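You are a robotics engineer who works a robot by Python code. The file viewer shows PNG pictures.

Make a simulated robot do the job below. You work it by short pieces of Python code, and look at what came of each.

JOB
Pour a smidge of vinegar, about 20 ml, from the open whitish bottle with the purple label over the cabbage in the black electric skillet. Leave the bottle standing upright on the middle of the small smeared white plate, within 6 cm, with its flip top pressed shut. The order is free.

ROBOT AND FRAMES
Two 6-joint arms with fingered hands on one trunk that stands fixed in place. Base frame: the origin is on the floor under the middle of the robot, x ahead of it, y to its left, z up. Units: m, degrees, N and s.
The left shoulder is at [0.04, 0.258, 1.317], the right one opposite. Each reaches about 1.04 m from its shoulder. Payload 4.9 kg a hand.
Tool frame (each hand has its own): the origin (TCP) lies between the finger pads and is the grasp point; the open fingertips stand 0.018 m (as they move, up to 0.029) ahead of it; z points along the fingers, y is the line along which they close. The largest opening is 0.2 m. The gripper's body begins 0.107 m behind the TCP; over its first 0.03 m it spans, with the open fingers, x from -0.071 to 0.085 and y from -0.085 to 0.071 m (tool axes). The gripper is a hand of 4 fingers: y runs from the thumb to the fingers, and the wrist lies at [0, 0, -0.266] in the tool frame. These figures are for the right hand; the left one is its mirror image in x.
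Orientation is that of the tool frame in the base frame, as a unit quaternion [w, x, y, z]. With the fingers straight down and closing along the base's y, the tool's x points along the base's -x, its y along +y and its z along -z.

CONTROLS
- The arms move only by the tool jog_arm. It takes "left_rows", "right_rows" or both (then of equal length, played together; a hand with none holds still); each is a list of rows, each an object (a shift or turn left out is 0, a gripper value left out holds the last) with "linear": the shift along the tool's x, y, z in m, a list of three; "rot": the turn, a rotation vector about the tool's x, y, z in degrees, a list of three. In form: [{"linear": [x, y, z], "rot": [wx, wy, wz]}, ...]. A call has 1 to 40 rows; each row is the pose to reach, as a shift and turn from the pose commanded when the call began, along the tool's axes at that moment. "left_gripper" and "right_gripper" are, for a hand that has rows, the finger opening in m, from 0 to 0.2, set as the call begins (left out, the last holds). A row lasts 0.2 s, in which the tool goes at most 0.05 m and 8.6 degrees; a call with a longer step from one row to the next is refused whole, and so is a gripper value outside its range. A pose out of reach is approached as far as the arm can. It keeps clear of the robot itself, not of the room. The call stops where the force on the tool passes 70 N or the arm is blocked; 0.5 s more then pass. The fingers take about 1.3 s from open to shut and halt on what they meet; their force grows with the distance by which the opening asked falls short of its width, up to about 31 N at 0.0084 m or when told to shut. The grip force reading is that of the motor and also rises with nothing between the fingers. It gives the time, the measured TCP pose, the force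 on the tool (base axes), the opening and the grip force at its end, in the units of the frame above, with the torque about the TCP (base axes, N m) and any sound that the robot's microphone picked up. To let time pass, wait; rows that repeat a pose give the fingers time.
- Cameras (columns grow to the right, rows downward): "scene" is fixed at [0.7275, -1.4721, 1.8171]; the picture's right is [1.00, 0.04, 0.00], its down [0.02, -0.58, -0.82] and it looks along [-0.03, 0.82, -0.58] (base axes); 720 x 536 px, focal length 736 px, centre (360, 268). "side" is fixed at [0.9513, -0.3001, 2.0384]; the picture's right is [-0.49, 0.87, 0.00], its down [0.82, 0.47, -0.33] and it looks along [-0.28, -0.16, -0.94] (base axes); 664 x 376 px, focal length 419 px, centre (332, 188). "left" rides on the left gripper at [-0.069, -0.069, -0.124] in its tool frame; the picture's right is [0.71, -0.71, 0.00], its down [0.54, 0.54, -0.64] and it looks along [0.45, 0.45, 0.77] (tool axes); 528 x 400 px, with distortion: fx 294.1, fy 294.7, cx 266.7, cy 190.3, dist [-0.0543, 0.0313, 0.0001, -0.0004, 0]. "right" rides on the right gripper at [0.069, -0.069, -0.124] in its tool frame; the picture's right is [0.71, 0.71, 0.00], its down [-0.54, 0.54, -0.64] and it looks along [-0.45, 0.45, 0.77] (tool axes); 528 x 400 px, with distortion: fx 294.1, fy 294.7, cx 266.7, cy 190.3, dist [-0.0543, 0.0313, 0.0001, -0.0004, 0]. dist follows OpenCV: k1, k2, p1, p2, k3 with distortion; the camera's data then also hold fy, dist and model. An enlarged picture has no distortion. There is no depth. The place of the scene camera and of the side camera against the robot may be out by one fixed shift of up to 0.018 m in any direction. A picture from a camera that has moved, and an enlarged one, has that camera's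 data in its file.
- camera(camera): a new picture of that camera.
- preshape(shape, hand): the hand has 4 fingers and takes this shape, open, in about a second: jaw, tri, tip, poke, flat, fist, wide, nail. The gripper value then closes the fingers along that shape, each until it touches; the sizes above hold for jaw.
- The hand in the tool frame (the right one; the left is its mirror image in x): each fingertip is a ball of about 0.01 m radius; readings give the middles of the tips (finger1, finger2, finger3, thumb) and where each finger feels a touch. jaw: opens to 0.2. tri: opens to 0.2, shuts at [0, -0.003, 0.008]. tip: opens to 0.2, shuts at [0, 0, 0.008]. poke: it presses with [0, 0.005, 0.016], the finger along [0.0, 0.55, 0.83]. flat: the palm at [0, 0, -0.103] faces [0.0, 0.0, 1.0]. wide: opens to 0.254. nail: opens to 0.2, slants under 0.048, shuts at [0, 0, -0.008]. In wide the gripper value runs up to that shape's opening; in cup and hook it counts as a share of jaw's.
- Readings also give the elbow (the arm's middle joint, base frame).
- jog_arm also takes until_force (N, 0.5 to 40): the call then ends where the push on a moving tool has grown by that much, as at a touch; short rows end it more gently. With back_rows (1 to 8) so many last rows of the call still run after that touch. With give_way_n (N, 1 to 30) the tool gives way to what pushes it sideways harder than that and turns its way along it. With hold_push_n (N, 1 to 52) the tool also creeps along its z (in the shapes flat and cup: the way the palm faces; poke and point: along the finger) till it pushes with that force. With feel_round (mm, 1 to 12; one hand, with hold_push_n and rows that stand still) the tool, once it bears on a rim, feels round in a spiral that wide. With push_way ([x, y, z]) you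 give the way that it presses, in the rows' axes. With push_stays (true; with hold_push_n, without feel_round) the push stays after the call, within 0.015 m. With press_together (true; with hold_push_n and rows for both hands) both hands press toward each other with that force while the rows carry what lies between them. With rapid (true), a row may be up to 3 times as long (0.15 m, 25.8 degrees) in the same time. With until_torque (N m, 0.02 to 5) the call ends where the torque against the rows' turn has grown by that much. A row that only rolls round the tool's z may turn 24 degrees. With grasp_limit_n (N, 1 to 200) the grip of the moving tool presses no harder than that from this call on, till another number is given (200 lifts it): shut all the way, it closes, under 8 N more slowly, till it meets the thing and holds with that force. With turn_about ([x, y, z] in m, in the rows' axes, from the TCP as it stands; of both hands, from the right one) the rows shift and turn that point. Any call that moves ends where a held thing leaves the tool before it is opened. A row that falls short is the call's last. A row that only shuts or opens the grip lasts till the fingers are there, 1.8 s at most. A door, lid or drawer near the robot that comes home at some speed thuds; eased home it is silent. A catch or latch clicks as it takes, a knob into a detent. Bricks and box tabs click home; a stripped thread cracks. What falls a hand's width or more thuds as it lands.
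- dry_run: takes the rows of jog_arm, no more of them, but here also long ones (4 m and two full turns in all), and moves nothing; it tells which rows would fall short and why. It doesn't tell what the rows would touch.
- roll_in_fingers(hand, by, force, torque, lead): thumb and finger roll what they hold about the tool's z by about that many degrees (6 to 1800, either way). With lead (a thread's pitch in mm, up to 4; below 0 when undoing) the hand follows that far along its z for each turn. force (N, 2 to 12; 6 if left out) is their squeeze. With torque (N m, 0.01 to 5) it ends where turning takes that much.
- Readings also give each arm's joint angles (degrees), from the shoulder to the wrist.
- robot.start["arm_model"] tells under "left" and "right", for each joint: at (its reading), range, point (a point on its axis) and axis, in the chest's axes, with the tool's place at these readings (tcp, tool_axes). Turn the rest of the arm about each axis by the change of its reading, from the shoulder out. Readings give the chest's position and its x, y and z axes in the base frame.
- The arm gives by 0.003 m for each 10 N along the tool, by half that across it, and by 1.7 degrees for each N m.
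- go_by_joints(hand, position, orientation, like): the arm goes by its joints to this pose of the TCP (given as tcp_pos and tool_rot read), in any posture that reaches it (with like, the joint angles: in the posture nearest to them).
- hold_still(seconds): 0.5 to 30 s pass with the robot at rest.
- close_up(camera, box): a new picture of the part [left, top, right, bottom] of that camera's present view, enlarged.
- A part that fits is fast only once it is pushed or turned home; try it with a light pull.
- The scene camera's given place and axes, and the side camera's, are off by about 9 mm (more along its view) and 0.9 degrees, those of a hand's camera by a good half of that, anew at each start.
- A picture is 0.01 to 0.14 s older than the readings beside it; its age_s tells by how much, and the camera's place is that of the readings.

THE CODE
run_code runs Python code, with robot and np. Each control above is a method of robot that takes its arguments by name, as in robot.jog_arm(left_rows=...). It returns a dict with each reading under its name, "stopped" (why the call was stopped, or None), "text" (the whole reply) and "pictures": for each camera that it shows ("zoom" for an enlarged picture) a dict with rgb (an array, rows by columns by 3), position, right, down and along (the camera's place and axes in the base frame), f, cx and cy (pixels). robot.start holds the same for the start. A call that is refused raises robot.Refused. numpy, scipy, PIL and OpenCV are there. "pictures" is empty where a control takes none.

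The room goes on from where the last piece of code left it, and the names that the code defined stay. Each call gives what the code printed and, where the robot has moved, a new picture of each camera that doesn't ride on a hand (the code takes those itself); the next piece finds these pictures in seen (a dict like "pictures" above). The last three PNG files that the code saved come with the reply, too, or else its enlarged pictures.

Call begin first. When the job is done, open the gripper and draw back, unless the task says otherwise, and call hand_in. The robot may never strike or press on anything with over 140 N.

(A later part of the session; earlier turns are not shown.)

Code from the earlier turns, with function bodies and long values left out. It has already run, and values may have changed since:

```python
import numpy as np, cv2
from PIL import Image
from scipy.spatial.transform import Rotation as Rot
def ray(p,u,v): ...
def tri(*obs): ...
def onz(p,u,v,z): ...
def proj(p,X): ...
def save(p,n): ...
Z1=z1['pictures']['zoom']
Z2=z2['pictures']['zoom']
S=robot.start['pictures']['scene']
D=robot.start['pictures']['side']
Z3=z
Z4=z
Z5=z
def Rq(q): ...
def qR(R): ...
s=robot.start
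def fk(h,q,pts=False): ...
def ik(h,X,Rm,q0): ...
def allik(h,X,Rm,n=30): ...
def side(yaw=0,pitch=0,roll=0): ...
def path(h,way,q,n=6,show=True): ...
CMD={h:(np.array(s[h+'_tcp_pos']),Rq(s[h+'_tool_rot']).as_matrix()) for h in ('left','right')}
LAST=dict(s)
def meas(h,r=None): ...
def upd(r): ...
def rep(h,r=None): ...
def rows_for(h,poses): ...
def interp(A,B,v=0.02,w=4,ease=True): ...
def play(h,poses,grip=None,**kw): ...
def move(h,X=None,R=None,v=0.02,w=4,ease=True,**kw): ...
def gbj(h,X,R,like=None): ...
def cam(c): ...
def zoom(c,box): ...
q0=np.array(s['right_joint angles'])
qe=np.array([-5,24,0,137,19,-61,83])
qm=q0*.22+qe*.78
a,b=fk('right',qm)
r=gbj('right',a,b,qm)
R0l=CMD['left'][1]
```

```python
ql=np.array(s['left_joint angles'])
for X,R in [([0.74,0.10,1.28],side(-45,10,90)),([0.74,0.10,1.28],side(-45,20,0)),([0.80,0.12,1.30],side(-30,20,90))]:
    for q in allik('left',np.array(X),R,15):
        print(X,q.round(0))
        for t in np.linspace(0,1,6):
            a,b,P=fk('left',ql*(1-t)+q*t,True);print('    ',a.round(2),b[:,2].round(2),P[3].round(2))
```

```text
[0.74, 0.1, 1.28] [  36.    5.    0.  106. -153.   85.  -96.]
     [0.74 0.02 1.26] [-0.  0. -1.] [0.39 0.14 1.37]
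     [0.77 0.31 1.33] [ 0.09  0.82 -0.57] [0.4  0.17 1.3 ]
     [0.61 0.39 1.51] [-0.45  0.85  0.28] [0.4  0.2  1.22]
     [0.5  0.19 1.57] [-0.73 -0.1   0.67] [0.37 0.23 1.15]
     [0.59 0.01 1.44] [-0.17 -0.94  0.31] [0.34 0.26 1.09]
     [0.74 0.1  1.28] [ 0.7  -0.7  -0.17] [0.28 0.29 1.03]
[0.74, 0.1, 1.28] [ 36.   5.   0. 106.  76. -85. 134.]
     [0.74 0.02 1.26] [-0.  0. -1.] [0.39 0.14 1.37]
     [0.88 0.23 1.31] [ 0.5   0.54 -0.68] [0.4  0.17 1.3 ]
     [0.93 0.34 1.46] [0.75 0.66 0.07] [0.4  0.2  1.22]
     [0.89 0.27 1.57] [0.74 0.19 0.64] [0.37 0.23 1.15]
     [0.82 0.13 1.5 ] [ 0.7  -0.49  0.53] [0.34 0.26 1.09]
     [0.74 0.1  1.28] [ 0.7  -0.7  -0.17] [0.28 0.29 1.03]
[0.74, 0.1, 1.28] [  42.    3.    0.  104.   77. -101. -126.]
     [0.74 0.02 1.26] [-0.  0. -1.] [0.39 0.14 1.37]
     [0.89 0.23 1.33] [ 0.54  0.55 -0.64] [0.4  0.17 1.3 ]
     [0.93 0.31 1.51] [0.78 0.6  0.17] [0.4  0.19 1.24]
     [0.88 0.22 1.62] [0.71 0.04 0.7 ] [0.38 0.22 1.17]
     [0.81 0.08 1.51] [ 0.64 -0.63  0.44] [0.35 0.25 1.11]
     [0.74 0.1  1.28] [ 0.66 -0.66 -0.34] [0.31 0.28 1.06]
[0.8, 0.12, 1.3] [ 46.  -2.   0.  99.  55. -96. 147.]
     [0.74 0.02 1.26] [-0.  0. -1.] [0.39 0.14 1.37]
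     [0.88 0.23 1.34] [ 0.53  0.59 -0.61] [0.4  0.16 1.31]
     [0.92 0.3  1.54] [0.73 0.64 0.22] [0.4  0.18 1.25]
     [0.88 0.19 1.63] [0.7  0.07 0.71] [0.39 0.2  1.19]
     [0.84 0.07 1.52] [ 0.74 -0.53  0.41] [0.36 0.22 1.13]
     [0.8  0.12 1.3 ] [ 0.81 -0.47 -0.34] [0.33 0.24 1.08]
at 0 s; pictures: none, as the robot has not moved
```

```python
for X,R in [([0.72,-0.19,1.17],side(-70,25,45)),([0.74,-0.20,1.17],side(-60,25,45)),([0.79,-0.25,1.17],side(-65,15,45)),([0.72,0.08,1.27],side(-50,20,45))]:
    print(X,[q.round(0) for q in allik('left',np.array(X),R,15)])
W=[ql,np.array([70,0,0,55,90,125,-140.]),np.array([40,8,0,90,50,50,-90.]),np.array([30,8,0,100,60,-30,-110.])]
for a_,b_ in zip(W[:-1],W[1:]):
    for t in np.linspace(0,1,5):
        a,b,P=fk('left',a_*(1-t)+b_*t,True);print('    ',a.round(2),b[:,2].round(2),P[3].round(2),P[5].round(2))
    print()
```

```text
[0.72, -0.19, 1.17] []
[0.74, -0.2, 1.17] []
[0.79, -0.25, 1.17] []
[0.72, 0.08, 1.27] [array([  40.,    3.,    0.,  105., -164.,  104.,  -58.])]
     [0.74 0.02 1.26] [-0.  0. -1.] [0.39 0.14 1.37] [0.74 0.02 1.53]
     [0.78 0.12 1.24] [ 0.11  0.15 -0.98] [0.4  0.17 1.33] [0.75 0.08 1.5 ]
     [0.81 0.23 1.23] [ 0.2   0.33 -0.92] [0.41 0.2  1.3 ] [0.76 0.14 1.48]
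     [0.82 0.34 1.23] [ 0.24  0.53 -0.82] [0.41 0.23 1.26] [0.76 0.2  1.45]
     [0.81 0.45 1.25] [ 0.24  0.71 -0.66] [0.4  0.26 1.22] [0.75 0.26 1.42]

     [0.81 0.45 1.25] [ 0.24  0.71 -0.66] [0.4  0.26 1.22] [0.75 0.26 1.42]
     [0.79 0.52 1.31] [ 0.24  0.93 -0.29] [0.39 0.27 1.17] [0.73 0.28 1.38]
     [0.76 0.55 1.38] [0.23 0.96 0.14] [0.36 0.28 1.13] [0.7  0.29 1.35]
     [0.73 0.53 1.45] [0.24 0.82 0.51] [0.34 0.3  1.09] [0.67 0.31 1.31]
     [0.71 0.46 1.49] [0.31 0.56 0.77] [0.3  0.31 1.05] [0.63 0.31 1.29]

     [0.71 0.46 1.49] [0.31 0.56 0.77] [0.3  0.31 1.05] [0.63 0.31 1.29]
     [0.75 0.4  1.48] [0.52 0.34 0.78] [0.29 0.31 1.04] [0.62 0.31 1.27]
     [0.79 0.34 1.45] [0.7  0.1  0.71] [0.28 0.31 1.03] [0.6  0.31 1.26]
     [0.81 0.27 1.4 ] [ 0.82 -0.13  0.55] [0.27 0.31 1.02] [0.59 0.31 1.25]
     [0.81 0.22 1.33] [ 0.88 -0.33  0.33] [0.25 0.31 1.01] [0.58 0.3  1.24]
at 0 s; pictures: none, as the robot has not moved
```

```python
for X in ([0.70,-0.19,1.17],[0.75,-0.19,1.17],[0.8,-0.19,1.17],[0.72,-0.1,1.2],[0.75,0.0,1.2]):
    for yaw in (-40,-60,-80):
        for pitch in (10,30,50):
            q,e=ik('left',np.array(X),side(yaw,pitch,45),[60,-18,0,60,70,-90,150])
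            q2,e2=ik('left',np.array(X),side(yaw,pitch,45),[60,-18,0,60,70,-90,-150])
            if e2<e:q,e=q2,e2
            if e<0.002: print(X,yaw,pitch,q.round(0))
print('right')
for X in ([0.70,-0.19,1.02],[0.72,-0.1,1.06],[0.75,0.0,1.06]):
    for yaw in (0,20,40,60):
        q,e=ik('right',np.array(X),side(yaw,0,-90),[9,2,0,95,5,-17,50]);print(X,yaw,q.round(0),round(e,3))
```

```text
[0.7, -0.19, 1.17] -80 10 [ 40. -22.   0.  75.  84. -96. 148.]
[0.75, -0.19, 1.17] -80 10 [ 49. -19.   0.  61.  87. -90. 141.]
[0.75, -0.19, 1.17] -80 30 [  57.  -21.    0.   58.   73. -104.  156.]
[0.8, -0.19, 1.17] -80 10 [ 60. -16.   0.  41.  91. -84. 130.]
[0.8, -0.19, 1.17] -80 30 [ 69. -18.   0.  36.  75. -93. 145.]
[0.72, -0.1, 1.2] -60 10 [ 31. -21.   0.  95.  69. -89. 158.]
[0.72, -0.1, 1.2] -80 10 [  43.  -12.    0.   77.   96. -101.  153.]
[0.72, -0.1, 1.2] -80 30 [  52.  -15.    0.   75.   87. -120.  170.]
[0.75, 0.0, 1.2] -40 10 [ 26. -17.   0. 105.  52. -78. 165.]
[0.75, 0.0, 1.2] -40 50 [  51.  -20.    0.   87.   53. -131. -157.]
[0.75, 0.0, 1.2] -60 10 [ 35.  -5.   0.  92.  84. -87. 159.]
[0.75, 0.0, 1.2] -60 50 [  57.  -13.    0.   78.   75. -136. -167.]
[0.75, 0.0, 1.2] -80 10 [  48.   -0.    0.   70.  109. -104.  152.]
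[0.75, 0.0, 1.2] -80 30 [  55.   -3.    0.   70.   99. -122.  168.]
right
[0.7, -0.19, 1.02] 0 [ -5. -15.   0. 110.   9. -17.  30.] 0.0
[0.7, -0.19, 1.02] 20 [ -2.   5.   0. 108.  63. -28.   4.] 0.0
[0.7, -0.19, 1.02] 40 [  5.  17.   0.  98. 104. -46. -13.] 0.0
[0.7, -0.19, 1.02] 60 [ 16.  20.   0.  82. 126. -75. -14.] 0.0
[0.72, -0.1, 1.06] 0 [  0. -23.   0. 106.  19. -20.  13.] 0.035
[0.72, -0.1, 1.06] 20 [  2. -14.   0. 108.  48. -36.   5.] 0.0
[0.72, -0.1, 1.06] 40 [  9.   2.   0. 101.  83. -51.  -2.] 0.0
[0.72, -0.1, 1.06] 60 [ 20.  10.   0.  86. 111. -73.  -7.] 0.0
[0.75, 0.0, 1.06] 0 [  9. -23.   0.  91.  41. -14. -11.] 0.089
[0.75, 0.0, 1.06] 20 [  8. -23.   0.  97.  49. -33.  -7.] 0.024
[0.75, 0.0, 1.06] 40 [ 14. -13.   0.  94.  71. -51.  -6.] 0.0
[0.75, 0.0, 1.06] 60 [ 24.  -3.   0.  80.  98. -71.  -8.] 0.0
at 0 s; pictures: none, as the robot has not moved
```

```python
print('counter far',onz(S,377,97-8,0.92),onz(S,377,97+8,0.92),'edge',onz(S,297,300+8,0.92),onz(S,215,490+8,0.92))
W=[ql,np.array([65,-12,0,70,60,130,-110.]),np.array([35,-3,0,100,10,60,-30.]),np.array([30,0,0,100,20,-40,60.]),np.array([48,3,0,80,100,-105,150.])]
for a_,b_ in zip(W[:-1],W[1:]):
    for t in np.linspace(0,1,5):
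        a,b,P=fk('left',a_*(1-t)+b_*t,True);print('    ',a.round(2),b[:,2].round(2),P[3].round(2),P[5].round(2))
    print()
```

```text
counter far [0.6882 0.8    0.92  ] [0.6912 0.6697 0.92  ] edge [ 0.5571 -0.3432  0.92  ] [ 0.4869 -0.7946  0.92  ]
     [0.74 0.02 1.26] [-0.  0. -1.] [0.39 0.14 1.37] [0.74 0.02 1.53]
     [0.78 0.11 1.26] [ 0.17  0.23 -0.96] [0.4  0.15 1.33] [0.74 0.05 1.51]
     [0.8  0.21 1.27] [ 0.27  0.46 -0.84] [0.4  0.16 1.28] [0.73 0.08 1.49]
     [0.79 0.3  1.3 ] [ 0.28  0.69 -0.67] [0.4  0.17 1.24] [0.71 0.11 1.47]
     [0.74 0.38 1.33] [ 0.21  0.87 -0.45] [0.38 0.18 1.19] [0.69 0.15 1.45]

     [0.74 0.38 1.33] [ 0.21  0.87 -0.45] [0.38 0.18 1.19] [0.69 0.15 1.45]
     [0.68 0.44 1.39] [ 0.05  1.   -0.05] [0.37 0.19 1.15] [0.67 0.17 1.41]
     [0.63 0.45 1.46] [-0.09  0.93  0.36] [0.34 0.21 1.1 ] [0.65 0.2  1.36]
     [0.59 0.41 1.51] [-0.13  0.7   0.71] [0.32 0.22 1.06] [0.62 0.22 1.32]
     [0.57 0.34 1.53] [-0.04  0.38  0.92] [0.28 0.24 1.03] [0.59 0.24 1.29]

     [0.57 0.34 1.53] [-0.04  0.38  0.92] [0.28 0.24 1.03] [0.59 0.24 1.29]
     [0.67 0.3  1.52] [0.31 0.21 0.93] [0.27 0.24 1.02] [0.58 0.24 1.28]
     [0.75 0.26 1.47] [0.63 0.05 0.77] [0.27 0.25 1.02] [0.58 0.25 1.26]
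     [0.82 0.24 1.38] [ 0.88 -0.05  0.48] [0.26 0.25 1.01] [0.58 0.25 1.25]
     [0.84 0.23 1.27] [ 0.99 -0.1   0.1 ] [0.26 0.26 1.01] [0.58 0.26 1.24]

     [0.84 0.23 1.27] [ 0.99 -0.1   0.1 ] [0.26 0.26 1.01] [0.58 0.26 1.24]
     [0.86 0.18 1.23] [ 0.95 -0.31 -0.1 ] [0.28 0.26 1.03] [0.61 0.26 1.26]
     [0.84 0.12 1.21] [ 0.8  -0.55 -0.24] [0.3  0.27 1.05] [0.63 0.27 1.27]
     [0.81 0.07 1.21] [ 0.58 -0.76 -0.3 ] [0.32 0.27 1.07] [0.65 0.28 1.29]
     [0.76 0.04 1.23] [ 0.32 -0.9  -0.31] [0.34 0.28 1.09] [0.67 0.28 1.31]
at 0 s; pictures: none, as the robot has not moved
```

```python
print('tap base',onz(S,548,215+8,0.93))
W=[ql,np.array([65,-12,0,70,60,130,-110.]),np.array([35,-3,0,100,10,60,-30.]),np.array([32,0,0,112,20,-40,60.]),np.array([45,8,0,98,100,-105,140.])]
for q in W[1:]:
    a,b=fk('left',q);print(a,b[:,2])
r=play('left',[CMD['left']]*2,grip=0.06)
for q in W[1:]:
    a,b=fk('left',q)
    r=gbj('left',a,b,q);rep('left')
    if r['stopped']: break
```

```text
tap base [ 1.0978 -0.02    0.93  ]
[0.7415 0.377  1.3336] [ 0.2089  0.8707 -0.4452]
[0.5739 0.3426 1.5334] [-0.0427  0.385   0.9219]
[0.7747 0.2326 1.4106] [ 0.9358 -0.0951  0.3394]
[0.7058 0.079  1.3025] [ 0.4343 -0.8566 -0.2786]
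Traceback (most recent call last):
  File "code18", line 9, in <module>
    r=gbj('left',a,b,q);rep('left')
  File "code6", line 36, in gbj
    r=upd(robot.go_by_joints(hand=h,position=[float(x) for x in X],orientation=qR(Rot.from_matrix(R)),**a))
          ~~~~~~~~~~~~~~~~~~^^^^^^^^^^^^^^^^^^^^^^^^^^^^^^^^^^^^^^^^^^^^^^^^^^^^^^^^^^^^^^^^^^^^^^^^^^^^^^
Refused: it found no way there; nothing moved
at 3 s; pictures: scene, side
```

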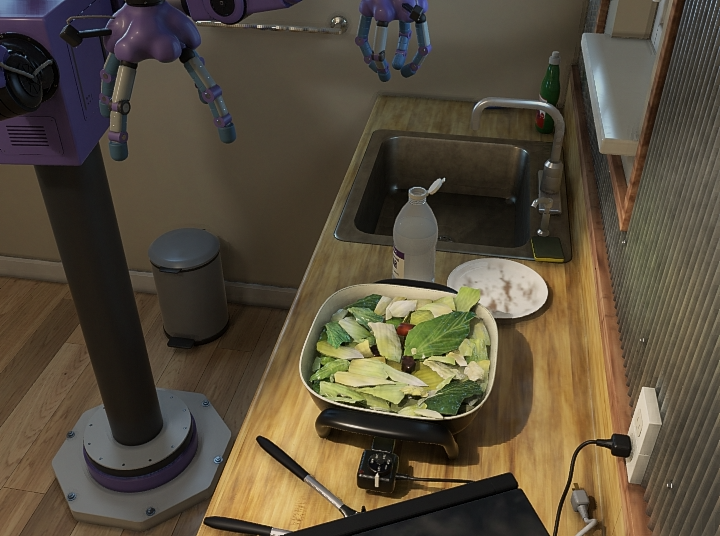

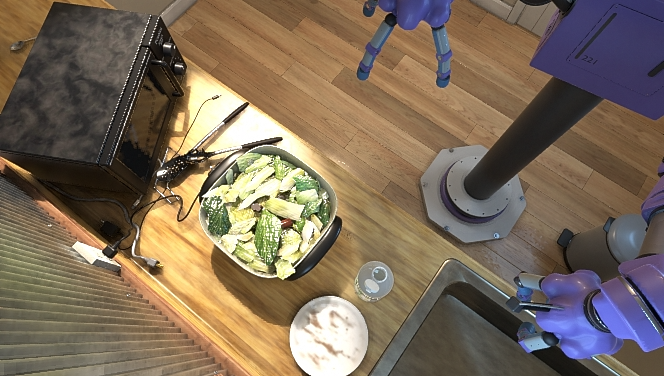

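```python
q=W[0]*.7+W[1]*.3
a,b=fk('left',q);print(a,qR(Rot.from_matrix(b)))
print(robot.dry_run(left_rows=rows_for('left',[(a,b)]))['text'])
try:
    r=gbj('left',a,b,q);rep('left')
except robot.Refused as e:
    print('ref',e)
```

```text
[0.7883 0.1288 1.2574] [0.09874571654585837, 0.002461859684134878, 0.9853931301336757, 0.13872130981250697]
every row is in reach
left fingertips at the last pose, as now bent (base frame): [[0.824, 0.13, 1.257], [0.788, 0.165, 1.26], [0.755, 0.133, 1.244], [0.79, 0.094, 1.24]]
t 3.7 stop None pos [0.7887, 0.1281, 1.2569] F [-0.5, 0.9, 0.3] T [-0.01, 0.0, 0.01] w 0.0609 gf 0.1 q [84.6, -16.5, 0.0, 38.7, 93.1, 153.9, -149.8]
at 4 s; pictures: scene, side
```

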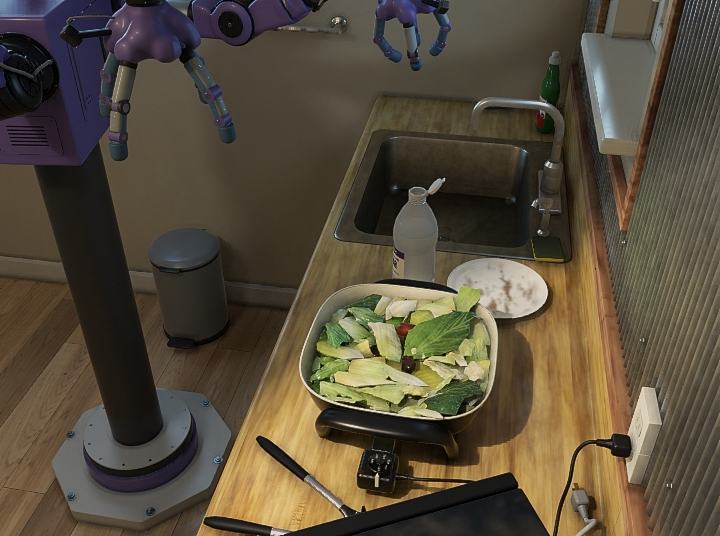

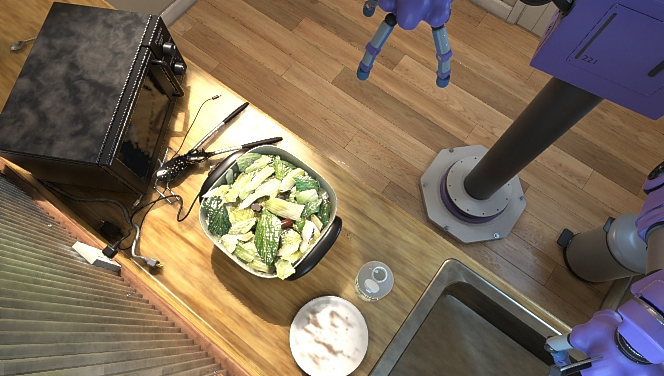

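```python
def jwalk(h,qs,step=20):
    for qt in qs:
        qa=np.array(LAST[h+'_joint angles']);qt=np.array(qt,float)
        n=int(np.ceil(np.abs(qt-qa).max()/step))
        for t in np.arange(1,n+1)/n:
            q=qa*(1-t)+qt*t
            if abs(q[5])<12 and t<1: continue
            a,b=fk(h,q)
            try: r=gbj(h,a,b,q)
            except robot.Refused as e:
                print('refused at',q.round(0),a,e);return False
            err=np.abs(np.array(r[h+'_joint angles'])-q).max()
            if r['stopped'] or err>10: rep(h);print('err',err);return False
        rep(h)
    return True
ok=jwalk('left',W[1:])
```

```text
refused at [  65.  -12.    0.   70.   60.  130. -110.] [0.7415 0.377  1.3336] it found no way there; nothing moved
at 5 s; pictures: scene, side
```

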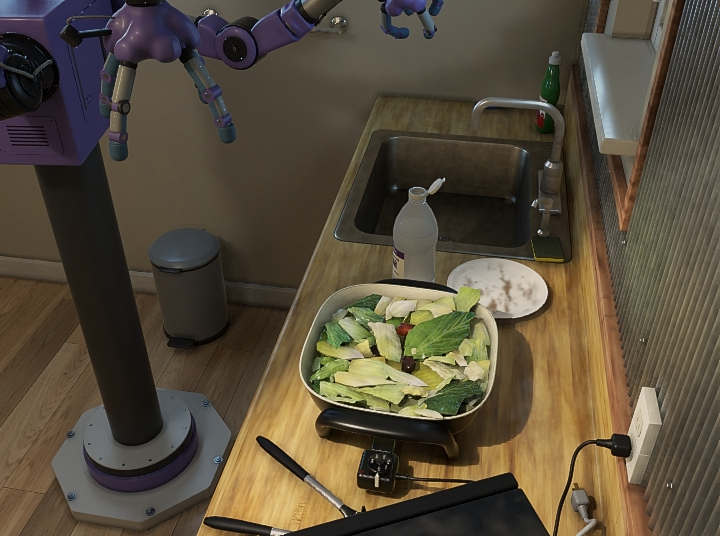

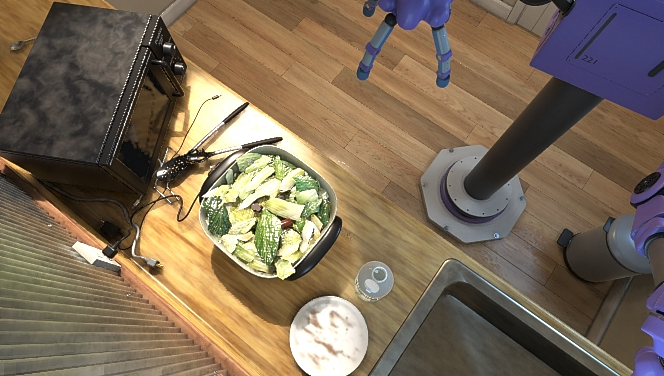

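```python
rep('left')
a,b=fk('left',W[1])
print(robot.dry_run(left_rows=rows_for('left',[(a,b)]))['text'])
p=cam('left');save(p,'a.png');print(p['position'],p['along'])
```

```text
t 5.0 stop None pos [0.7961, 0.2626, 1.2846] F [0.0, -0.6, 1.3] T [0.0, 0.0, 0.0] w 0.0609 gf 0.0 q [75.1, -14.1, 0.0, 53.8, 76.6, 142.1, -129.7]
every row is in reach
left fingertips at the last pose, as now bent (base frame): [[0.759, 0.397, 1.363], [0.709, 0.398, 1.341], [0.727, 0.371, 1.297], [0.779, 0.37, 1.318]]
[0.8537 0.1559 1.3843] [-0.3831  0.6739 -0.6318]
at 5 s; pictures: scene, side, a.png
```

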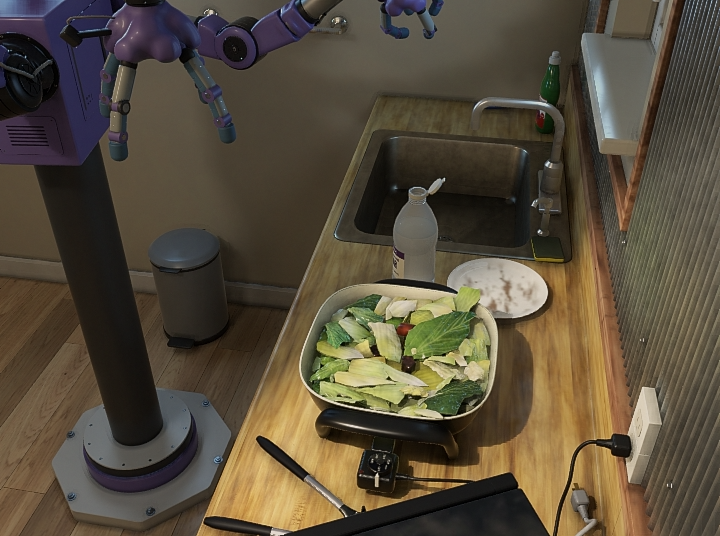

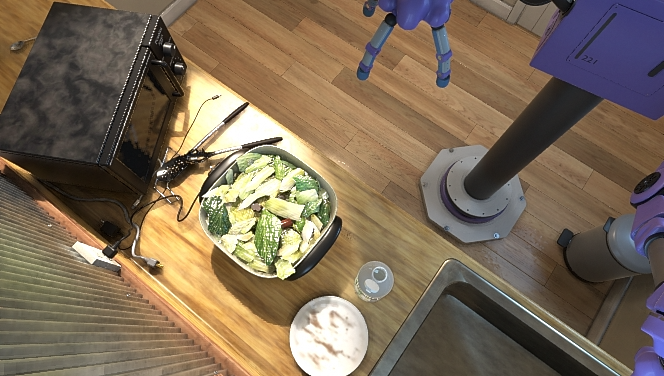

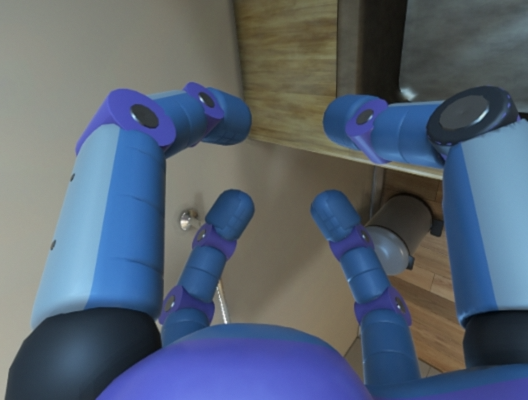

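```python
print('knob',tri((p,187,220),(S,339+2,24+8)),'corner',tri((p,248,141),(S,377+2,97+8)))
qn=np.array(LAST['left_joint angles'])
W=[qn,np.array([62,-12,0,72,110,125,-120.]),np.array([42,-10,0,92,140,70,-80.]),np.array([25,-5,0,103,140,20,-40.]),np.array([25,2,0,103,120,-30,20.]),np.array([42,8,0,98,100,-105,140.])]
for a_,b_ in zip(W[:-1],W[1:]):
    for t in np.linspace(0,1,4):
        a,b,P=fk('left',a_*(1-t)+b_*t,True);print('    ',a.round(2),b[:,2].round(2),P[3].round(2),P[5].round(2))
    print()
```

```text
knob (array([0.5829, 0.704 , 1.1271]), [0.0052, 0.0052]) corner (array([0.6968, 0.6873, 0.9129]), [0.0003, 0.0003])
     [0.8  0.26 1.28] [ 0.29  0.6  -0.75] [0.4  0.17 1.26] [0.72 0.1  1.48]
     [0.81 0.25 1.26] [ 0.37  0.5  -0.78] [0.39 0.17 1.23] [0.71 0.12 1.46]
     [0.82 0.24 1.23] [ 0.46  0.38 -0.8 ] [0.39 0.18 1.2 ] [0.7  0.13 1.45]
     [0.83 0.22 1.22] [ 0.55  0.26 -0.79] [0.38 0.18 1.17] [0.68 0.15 1.43]

     [0.83 0.22 1.22] [ 0.55  0.26 -0.79] [0.38 0.18 1.17] [0.68 0.15 1.43]
     [0.85 0.23 1.21] [ 0.71  0.26 -0.66] [0.36 0.18 1.14] [0.67 0.16 1.39]
     [0.87 0.24 1.22] [ 0.85  0.22 -0.48] [0.34 0.19 1.1 ] [0.65 0.18 1.35]
     [0.87 0.23 1.25] [ 0.95  0.16 -0.26] [0.31 0.19 1.07] [0.62 0.19 1.32]

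     [0.87 0.23 1.25] [ 0.95  0.16 -0.26] [0.31 0.19 1.07] [0.62 0.19 1.32]
     [0.86 0.27 1.27] [ 0.97  0.23 -0.04] [0.29 0.2  1.04] [0.6  0.2  1.28]
     [0.84 0.28 1.29] [0.96 0.23 0.18] [0.26 0.21 1.01] [0.58 0.22 1.25]
     [0.8  0.28 1.31] [0.91 0.17 0.38] [0.23 0.23 0.99] [0.56 0.23 1.21]

     [0.8  0.28 1.31] [0.91 0.17 0.38] [0.23 0.23 0.99] [0.56 0.23 1.21]
     [0.78 0.26 1.37] [0.81 0.04 0.59] [0.23 0.24 0.99] [0.56 0.24 1.21]
     [0.75 0.21 1.4 ] [ 0.7  -0.17  0.69] [0.23 0.26 0.99] [0.56 0.26 1.21]
     [0.72 0.16 1.39] [ 0.61 -0.42  0.67] [0.23 0.27 0.99] [0.56 0.27 1.21]

     [0.72 0.16 1.39] [ 0.61 -0.42  0.67] [0.23 0.27 0.99] [0.56 0.27 1.21]
     [0.7  0.08 1.39] [ 0.46 -0.74  0.49] [0.26 0.28 1.01] [0.58 0.28 1.26]
     [0.69 0.05 1.33] [ 0.39 -0.91  0.13] [0.29 0.3  1.04] [0.59 0.29 1.3 ]
     [0.7  0.08 1.27] [ 0.42 -0.86 -0.3 ] [0.31 0.31 1.06] [0.59 0.31 1.35]
at 5 s; pictures: none, as the robot has not moved
```

```python
ok=jwalk('left',W[1:],step=25)
p=cam('left');save(p,'a.png');print(p['position'],p['along'])
```

```text
t 7.4 stop None pos [0.83, 0.2174, 1.2179] F [0.6, 0.7, 0.2] T [-0.03, 0.03, 0.0] w 0.0609 gf 0.1 q [62.1, -12.0, 0.0, 71.8, 110.0, 124.9, -119.8]
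t 11.1 stop None pos [0.8718, 0.2322, 1.2492] F [-0.1, 0.3, 0.2] T [0.0, 0.01, 0.0] w 0.0612 gf 0.0 q [42.0, -10.1, 0.0, 91.9, 140.0, 70.0, -80.1]
t 14.0 stop None pos [0.8017, 0.275, 1.315] F [0.0, 0.1, 0.5] T [-0.01, 0.02, 0.01] w 0.0612 gf 0.1 q [25.0, -5.1, 0.0, 103.0, 139.7, 19.9, -39.7]
t 16.9 stop None pos [0.7243, 0.1586, 1.3895] F [-0.1, 0.0, 0.2] T [0.0, 0.0, -0.01] w 0.0612 gf 0.1 q [24.8, 1.7, 0.0, 103.2, 119.7, -29.6, 20.0]
t 23.5 stop None pos [0.705, 0.0783, 1.2676] F [-0.1, 0.9, 0.0] T [0.0, 0.01, -0.04] w 0.0612 gf 0.0 q [42.0, 8.0, 0.0, 97.9, 100.0, -105.0, 139.8]
[0.6746 0.164  1.3967] [ 0.168  -0.5163 -0.8398]
at 24 s; pictures: scene, side, a.png
```

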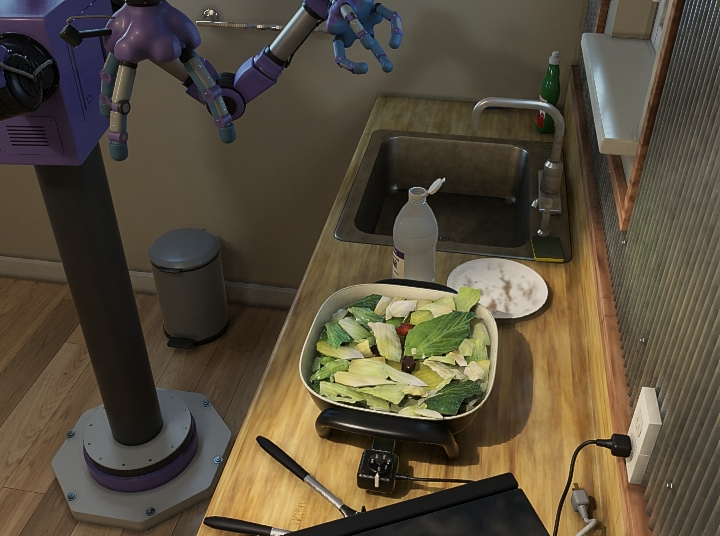

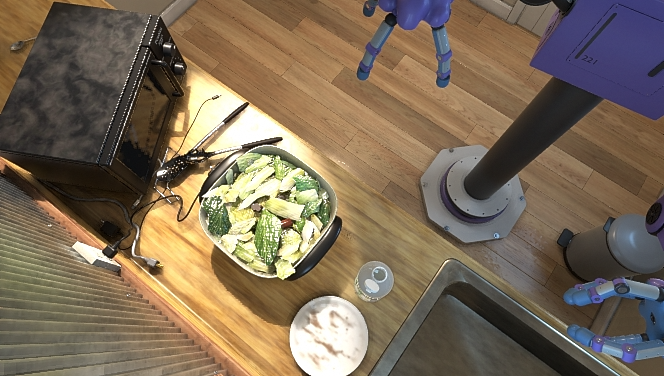

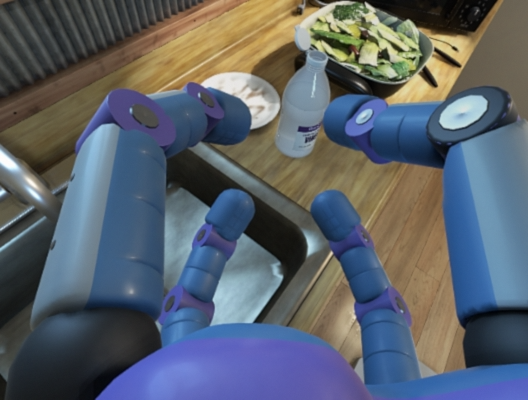

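```python
r=play('left',[CMD['left']]*6,grip=0.18)
L1=cam('left');save(L1,'a.png')
L1z=zoom('left',[190,20,380,165]);save(L1z,'b.png')
ok=jwalk('right',[[-5,24,0,137,19,-61,83]],step=22)
V1=cam('right');save(V1,'c.png')
```

```text
refused at [  0.  52.   0. 130.  -5. -18.  85.] [ 0.6375 -0.2877  1.3118] it found no way there; nothing moved
at 33 s; pictures: scene, side, a.png, b.png, c.png
```

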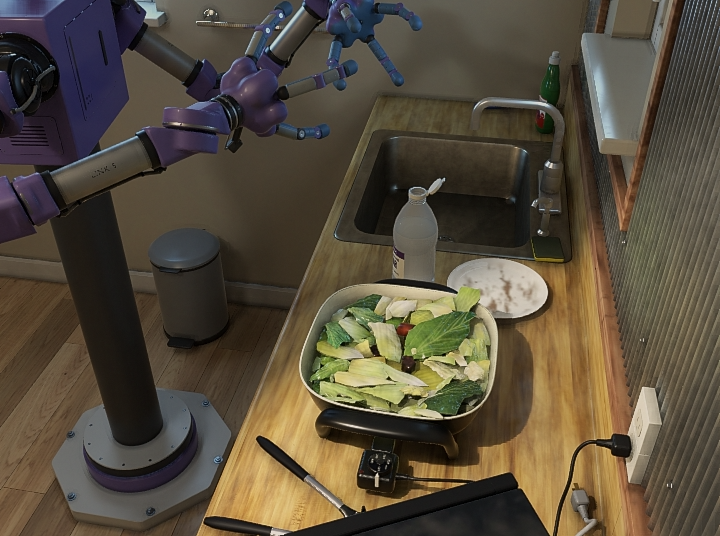

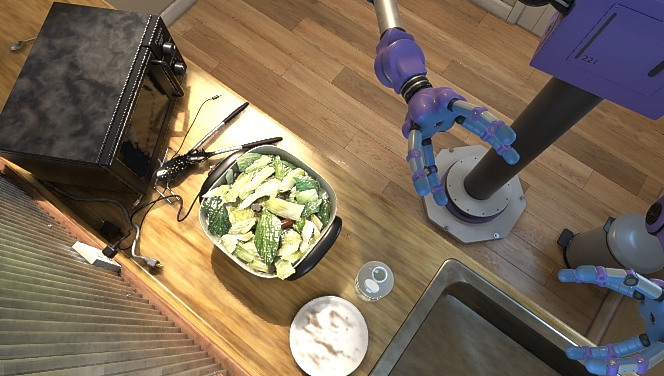

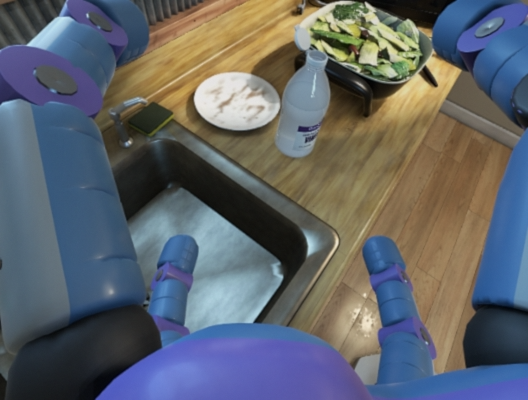

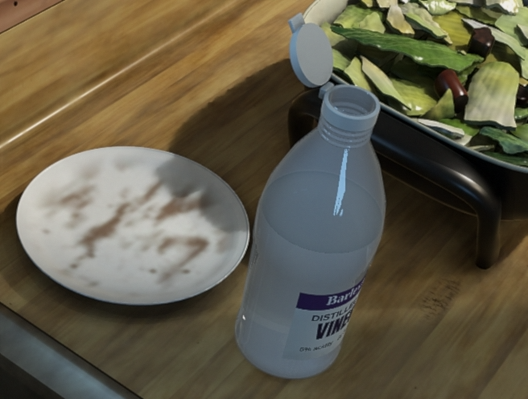

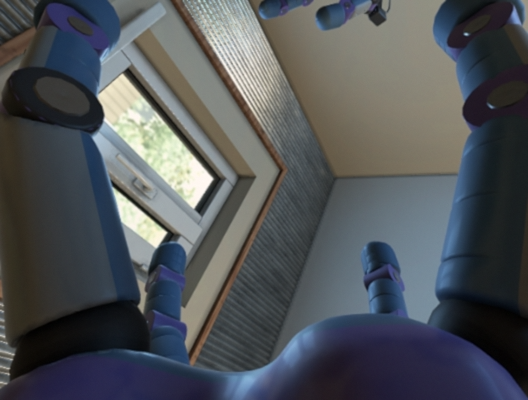

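```python
rep('right')
qa=np.array(LAST['right_joint angles']);qt=np.array([-5,24,0,137,19,-61,83.])
poses=[fk('right',qa*(1-t)+qt*t) for t in np.linspace(0,1,21)[1:]]
print(robot.dry_run(right_rows=rows_for('right',poses))['text'])
print([p[0].round(2) for p in poses[::4]])
```

```text
t 33.2 stop None pos [0.5778, -0.2192, 1.3363] F [-0.2, -0.1, 0.2] T [0.01, 0.01, 0.0] w 0.2 gf 0.1 q [5.6, 79.5, 0.0, 123.9, -30.4, 24.9, 87.2]
every row is in reach
right fingertips at the last pose, as now bent (base frame): [[0.642, -0.224, 1.218], [0.642, -0.378, 1.22], [0.614, -0.38, 1.068], [0.614, -0.225, 1.066]]
[array([ 0.58, -0.22,  1.34]), array([ 0.61, -0.25,  1.35]), array([ 0.63, -0.28,  1.32]), array([ 0.64, -0.31,  1.27]), array([ 0.64, -0.31,  1.2 ])]
at 33 s; pictures: scene, side
```

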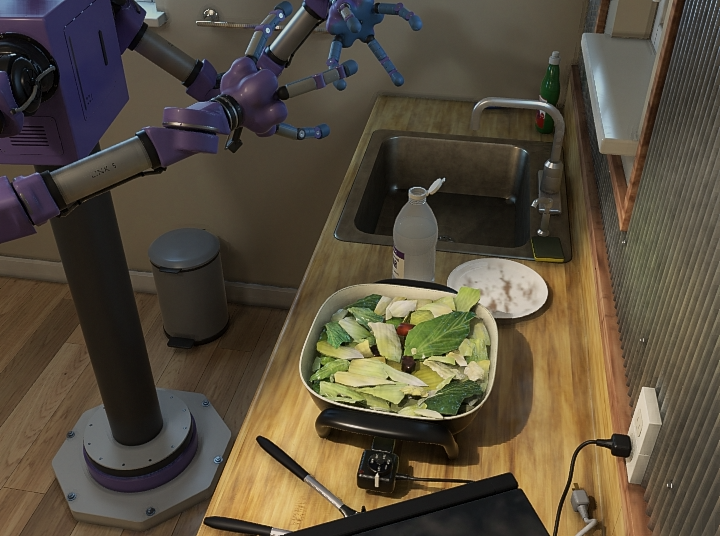

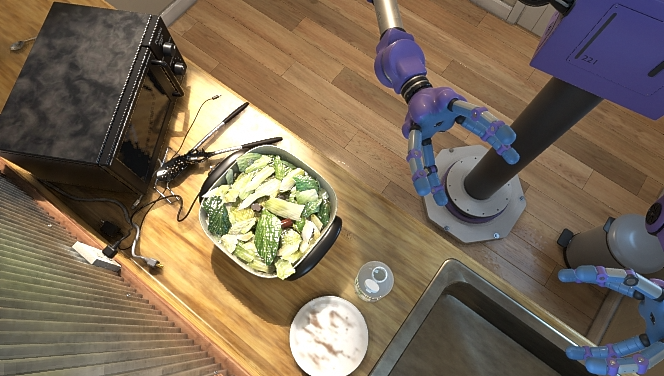

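```python
r=play('right',poses);rep('right')
V1=cam('right');save(V1,'c.png')
```

```text
t 37.8 stop None pos [0.6198, -0.3016, 1.1448] F [0.3, -0.8, 0.3] T [0.04, -0.01, 0.02] w 0.2 gf 0.2 q [-5.1, 23.8, 0.0, 137.0, 18.8, -61.0, 83.2]
at 38 s; pictures: scene, side, c.png
```

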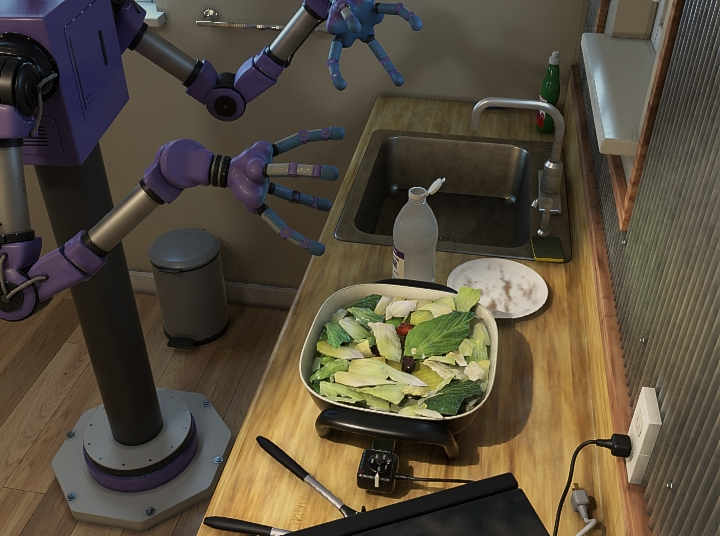

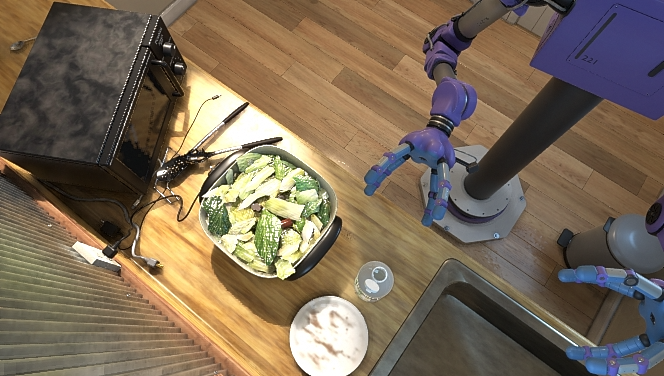

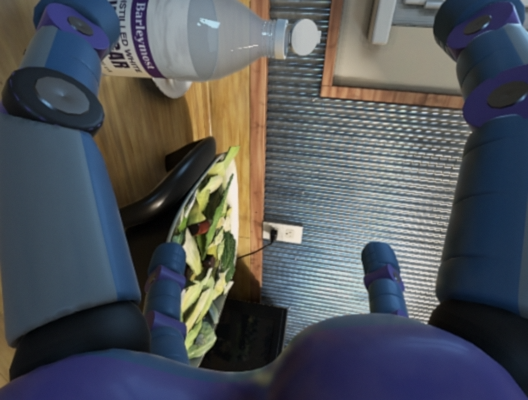

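```python
V1z=zoom('right',[90,0,340,120]);save(V1z,'a.png')
X=[0.62,-0.20,1.085];R=side(15,0,-90)
print(robot.dry_run(right_rows=rows_for('right',interp(CMD['right'],(X,R))))['text'])
r=move('right',X,R);rep('right')
V2=cam('right');save(V2,'b.png')
```

```text
every row is in reach
right fingertips at the last pose, as now bent (base frame): [[0.608, -0.124, 1.162], [0.648, -0.272, 1.162], [0.648, -0.272, 1.008], [0.608, -0.123, 1.007]]
t 40.1 stop None pos [0.619, -0.2002, 1.0832] F [0.2, 0.2, -0.1] T [0.01, -0.02, -0.03] w 0.2 gf 0.1 q [-13.0, 3.9, 0.0, 127.9, 39.5, -31.9, 28.5]
at 40 s; pictures: scene, side, a.png, b.png
```

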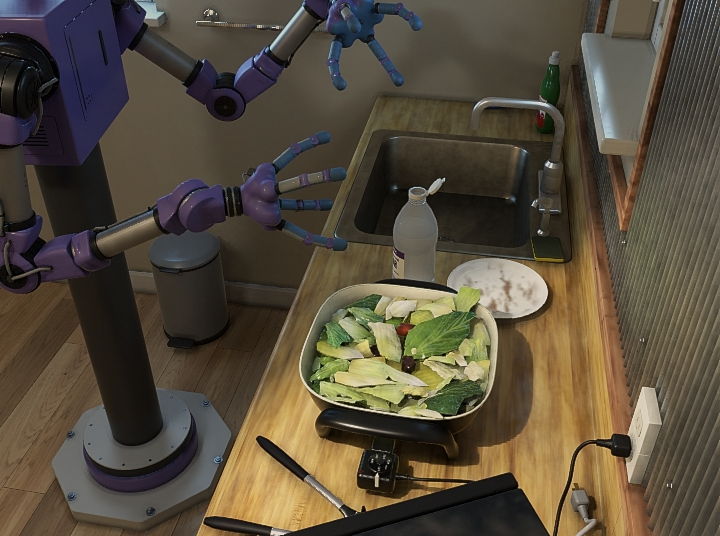

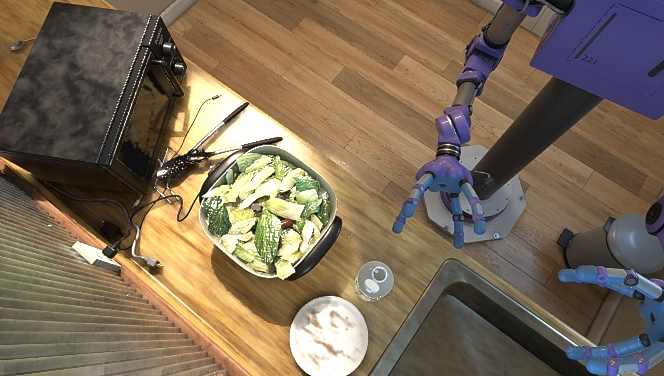

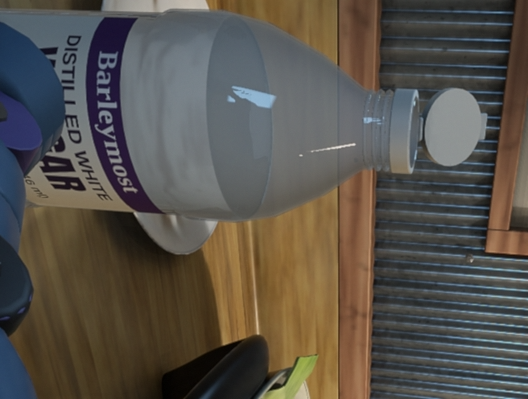

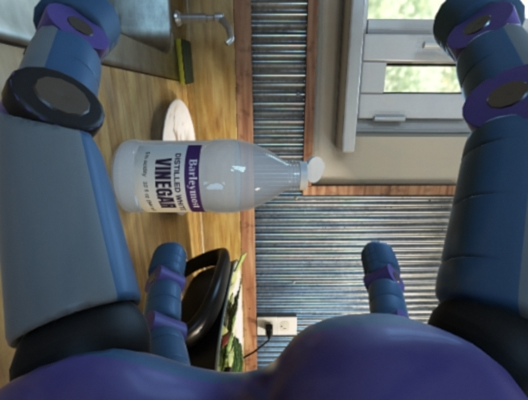

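```python
V2a=zoom('right',[100,120,230,225]);V2b=zoom('right',[210,125,340,225])
def big(p,n,k=2): Image.fromarray(p['rgb']).resize((p['rgb'].shape[1]*k,p['rgb'].shape[0]*k),Image.LANCZOS).save(n)
big(V2a,'a.png');big(V2b,'b.png')
Z7=zoom('side',[340,250,410,310]);big(Z7,'c.png',1)
```

```text
at 40 s; pictures: a.png, b.png, c.png
```

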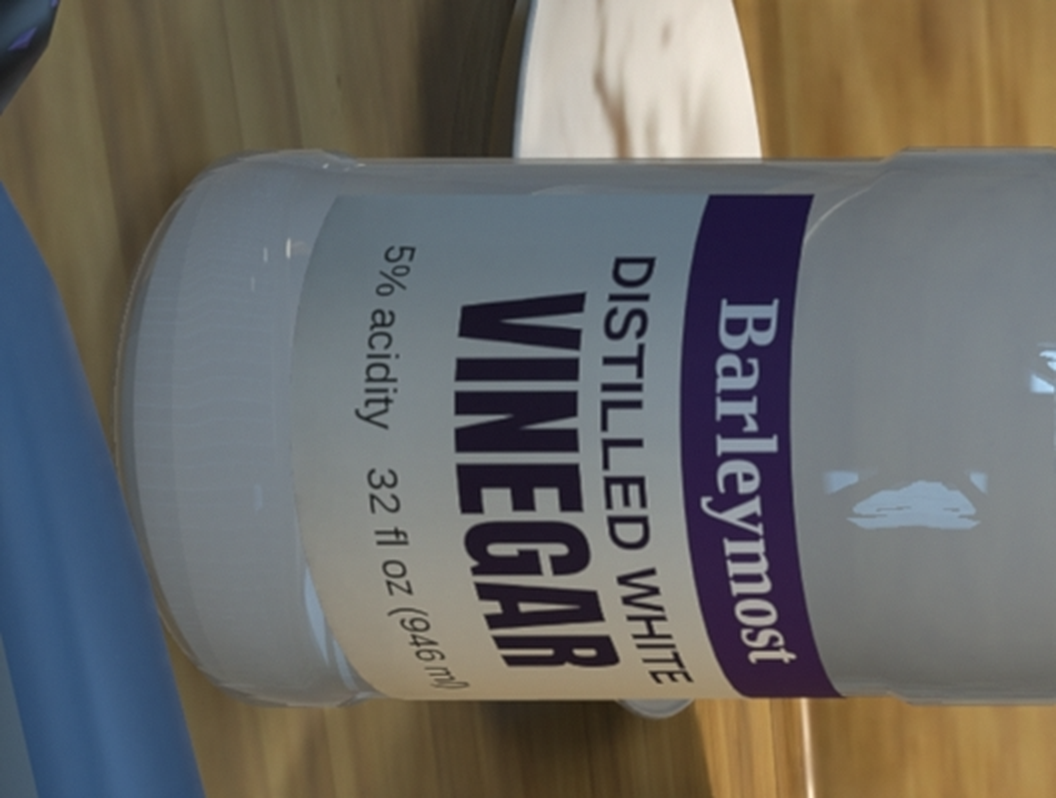

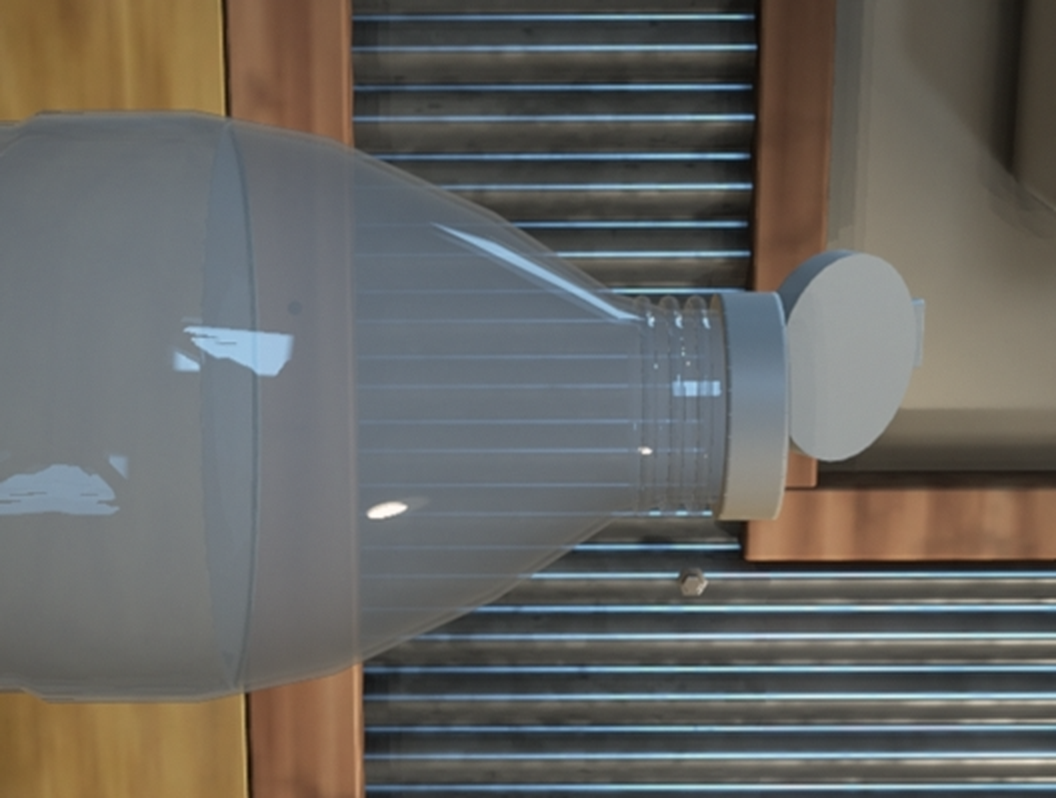

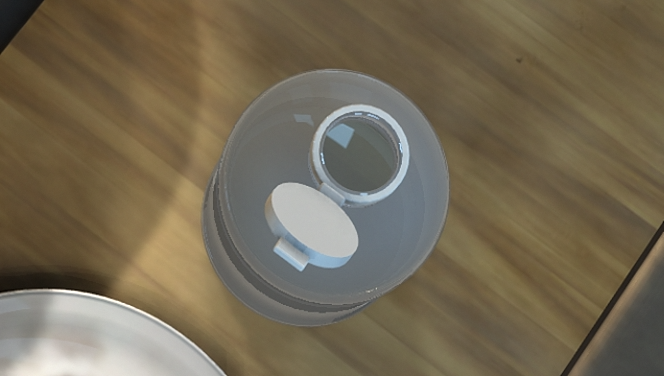

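```python
cams=['scene','side','left','right'];OFF={c:np.zeros(6) for c in cams}
def cor(p,c,off=None):
    o=OFF[c] if off is None else off
    M=np.c_[p['right'],p['down'],p['along']];M2=M@Rot.from_rotvec(o[3:]).as_matrix()
    q=dict(p);q['position']=np.array(p['position'])+M@o[:3];q['right'],q['down'],q['along']=M2.T;return q
S2=seen['scene'];D2=seen['side']
OBS={'mouth':[(Z3,'scene',248,237),(Z7,'side',360,153),(Z4,'right',267,283),(L1z,'left',351,102),(V1z,'right',414,131),(V2b,'right',389,203)],
'lid':[(Z3,'scene',398,184),(Z7,'side',314,219),(Z4,'right',245,322),(L1z,'left',313,55),(V1z,'right',453,127),(V2b,'right',425.5,178.5)],
'plate':[(Z1,'scene',478,402),(Z2,'side',274,269),(L1z,'left',133,223)],
'leaftip':[(Z1,'scene',424,408),(Z2,'side',147,109),(V1z,'right',318,355)],
'knob':[(p if False else S,'scene',339,24)],
}
del OBS['knob']
tips=lambda h,r:[np.array(r[h+'_tcp_pos'])+Rq(r[h+'_tool_rot']).apply(t) for t in r[h+'_fingertips']]
tl=tips('left',s);tr=tips('right',s);tn=tips('right',LAST)
KN=[(tl[0],Z5,'scene',669,142),(tl[1],Z5,'scene',611,97),(tl[2],Z5,'scene',487,114),(tl[3],Z5,'scene',537,162),(tr[2],Z5,'scene',273,250),(tr[3],Z5,'scene',72,281),
(tl[0],D,'side',498,360),(tl[3],D,'side',496,268),(tr[1],D,'side',443,81),(tr[2],D,'side',363,73)]
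for t in tn: print(t,proj(S2,t),proj(D2,t),proj(V2,t))
za=zoom('scene',[270,120,370,260]);zb=zoom('side',[380,200,500,260]);save(za,'a.png');save(zb,'b.png')
for t in tn: print(proj(za,t),proj(zb,t))
```

```text
[ 0.6064 -0.1231  1.1603] [327.6904 147.2222] [483.1578 228.5743] [456.7414  15.806 ]
[ 0.6459 -0.2734  1.1603] [342.7206 183.576 ] [411.9968 210.6333] [368.9116 259.7299]
[ 0.6466 -0.273   1.0069] [344.1388 252.3397] [401.0305 227.7489] [159.1177 258.3705]
[ 0.6069 -0.1235  1.006 ] [329.7297 213.14  ] [461.8375 243.2617] [66.269  16.3887]
[389.395  104.1734] [570.8353 180.1187]
[446.9419 243.3626] [177.0643  80.8418]
[452.3716 506.6408] [116.3819 175.5514]
[397.2029 356.5556] [452.8591 261.3917]
at 40 s; pictures: a.png, b.png
```

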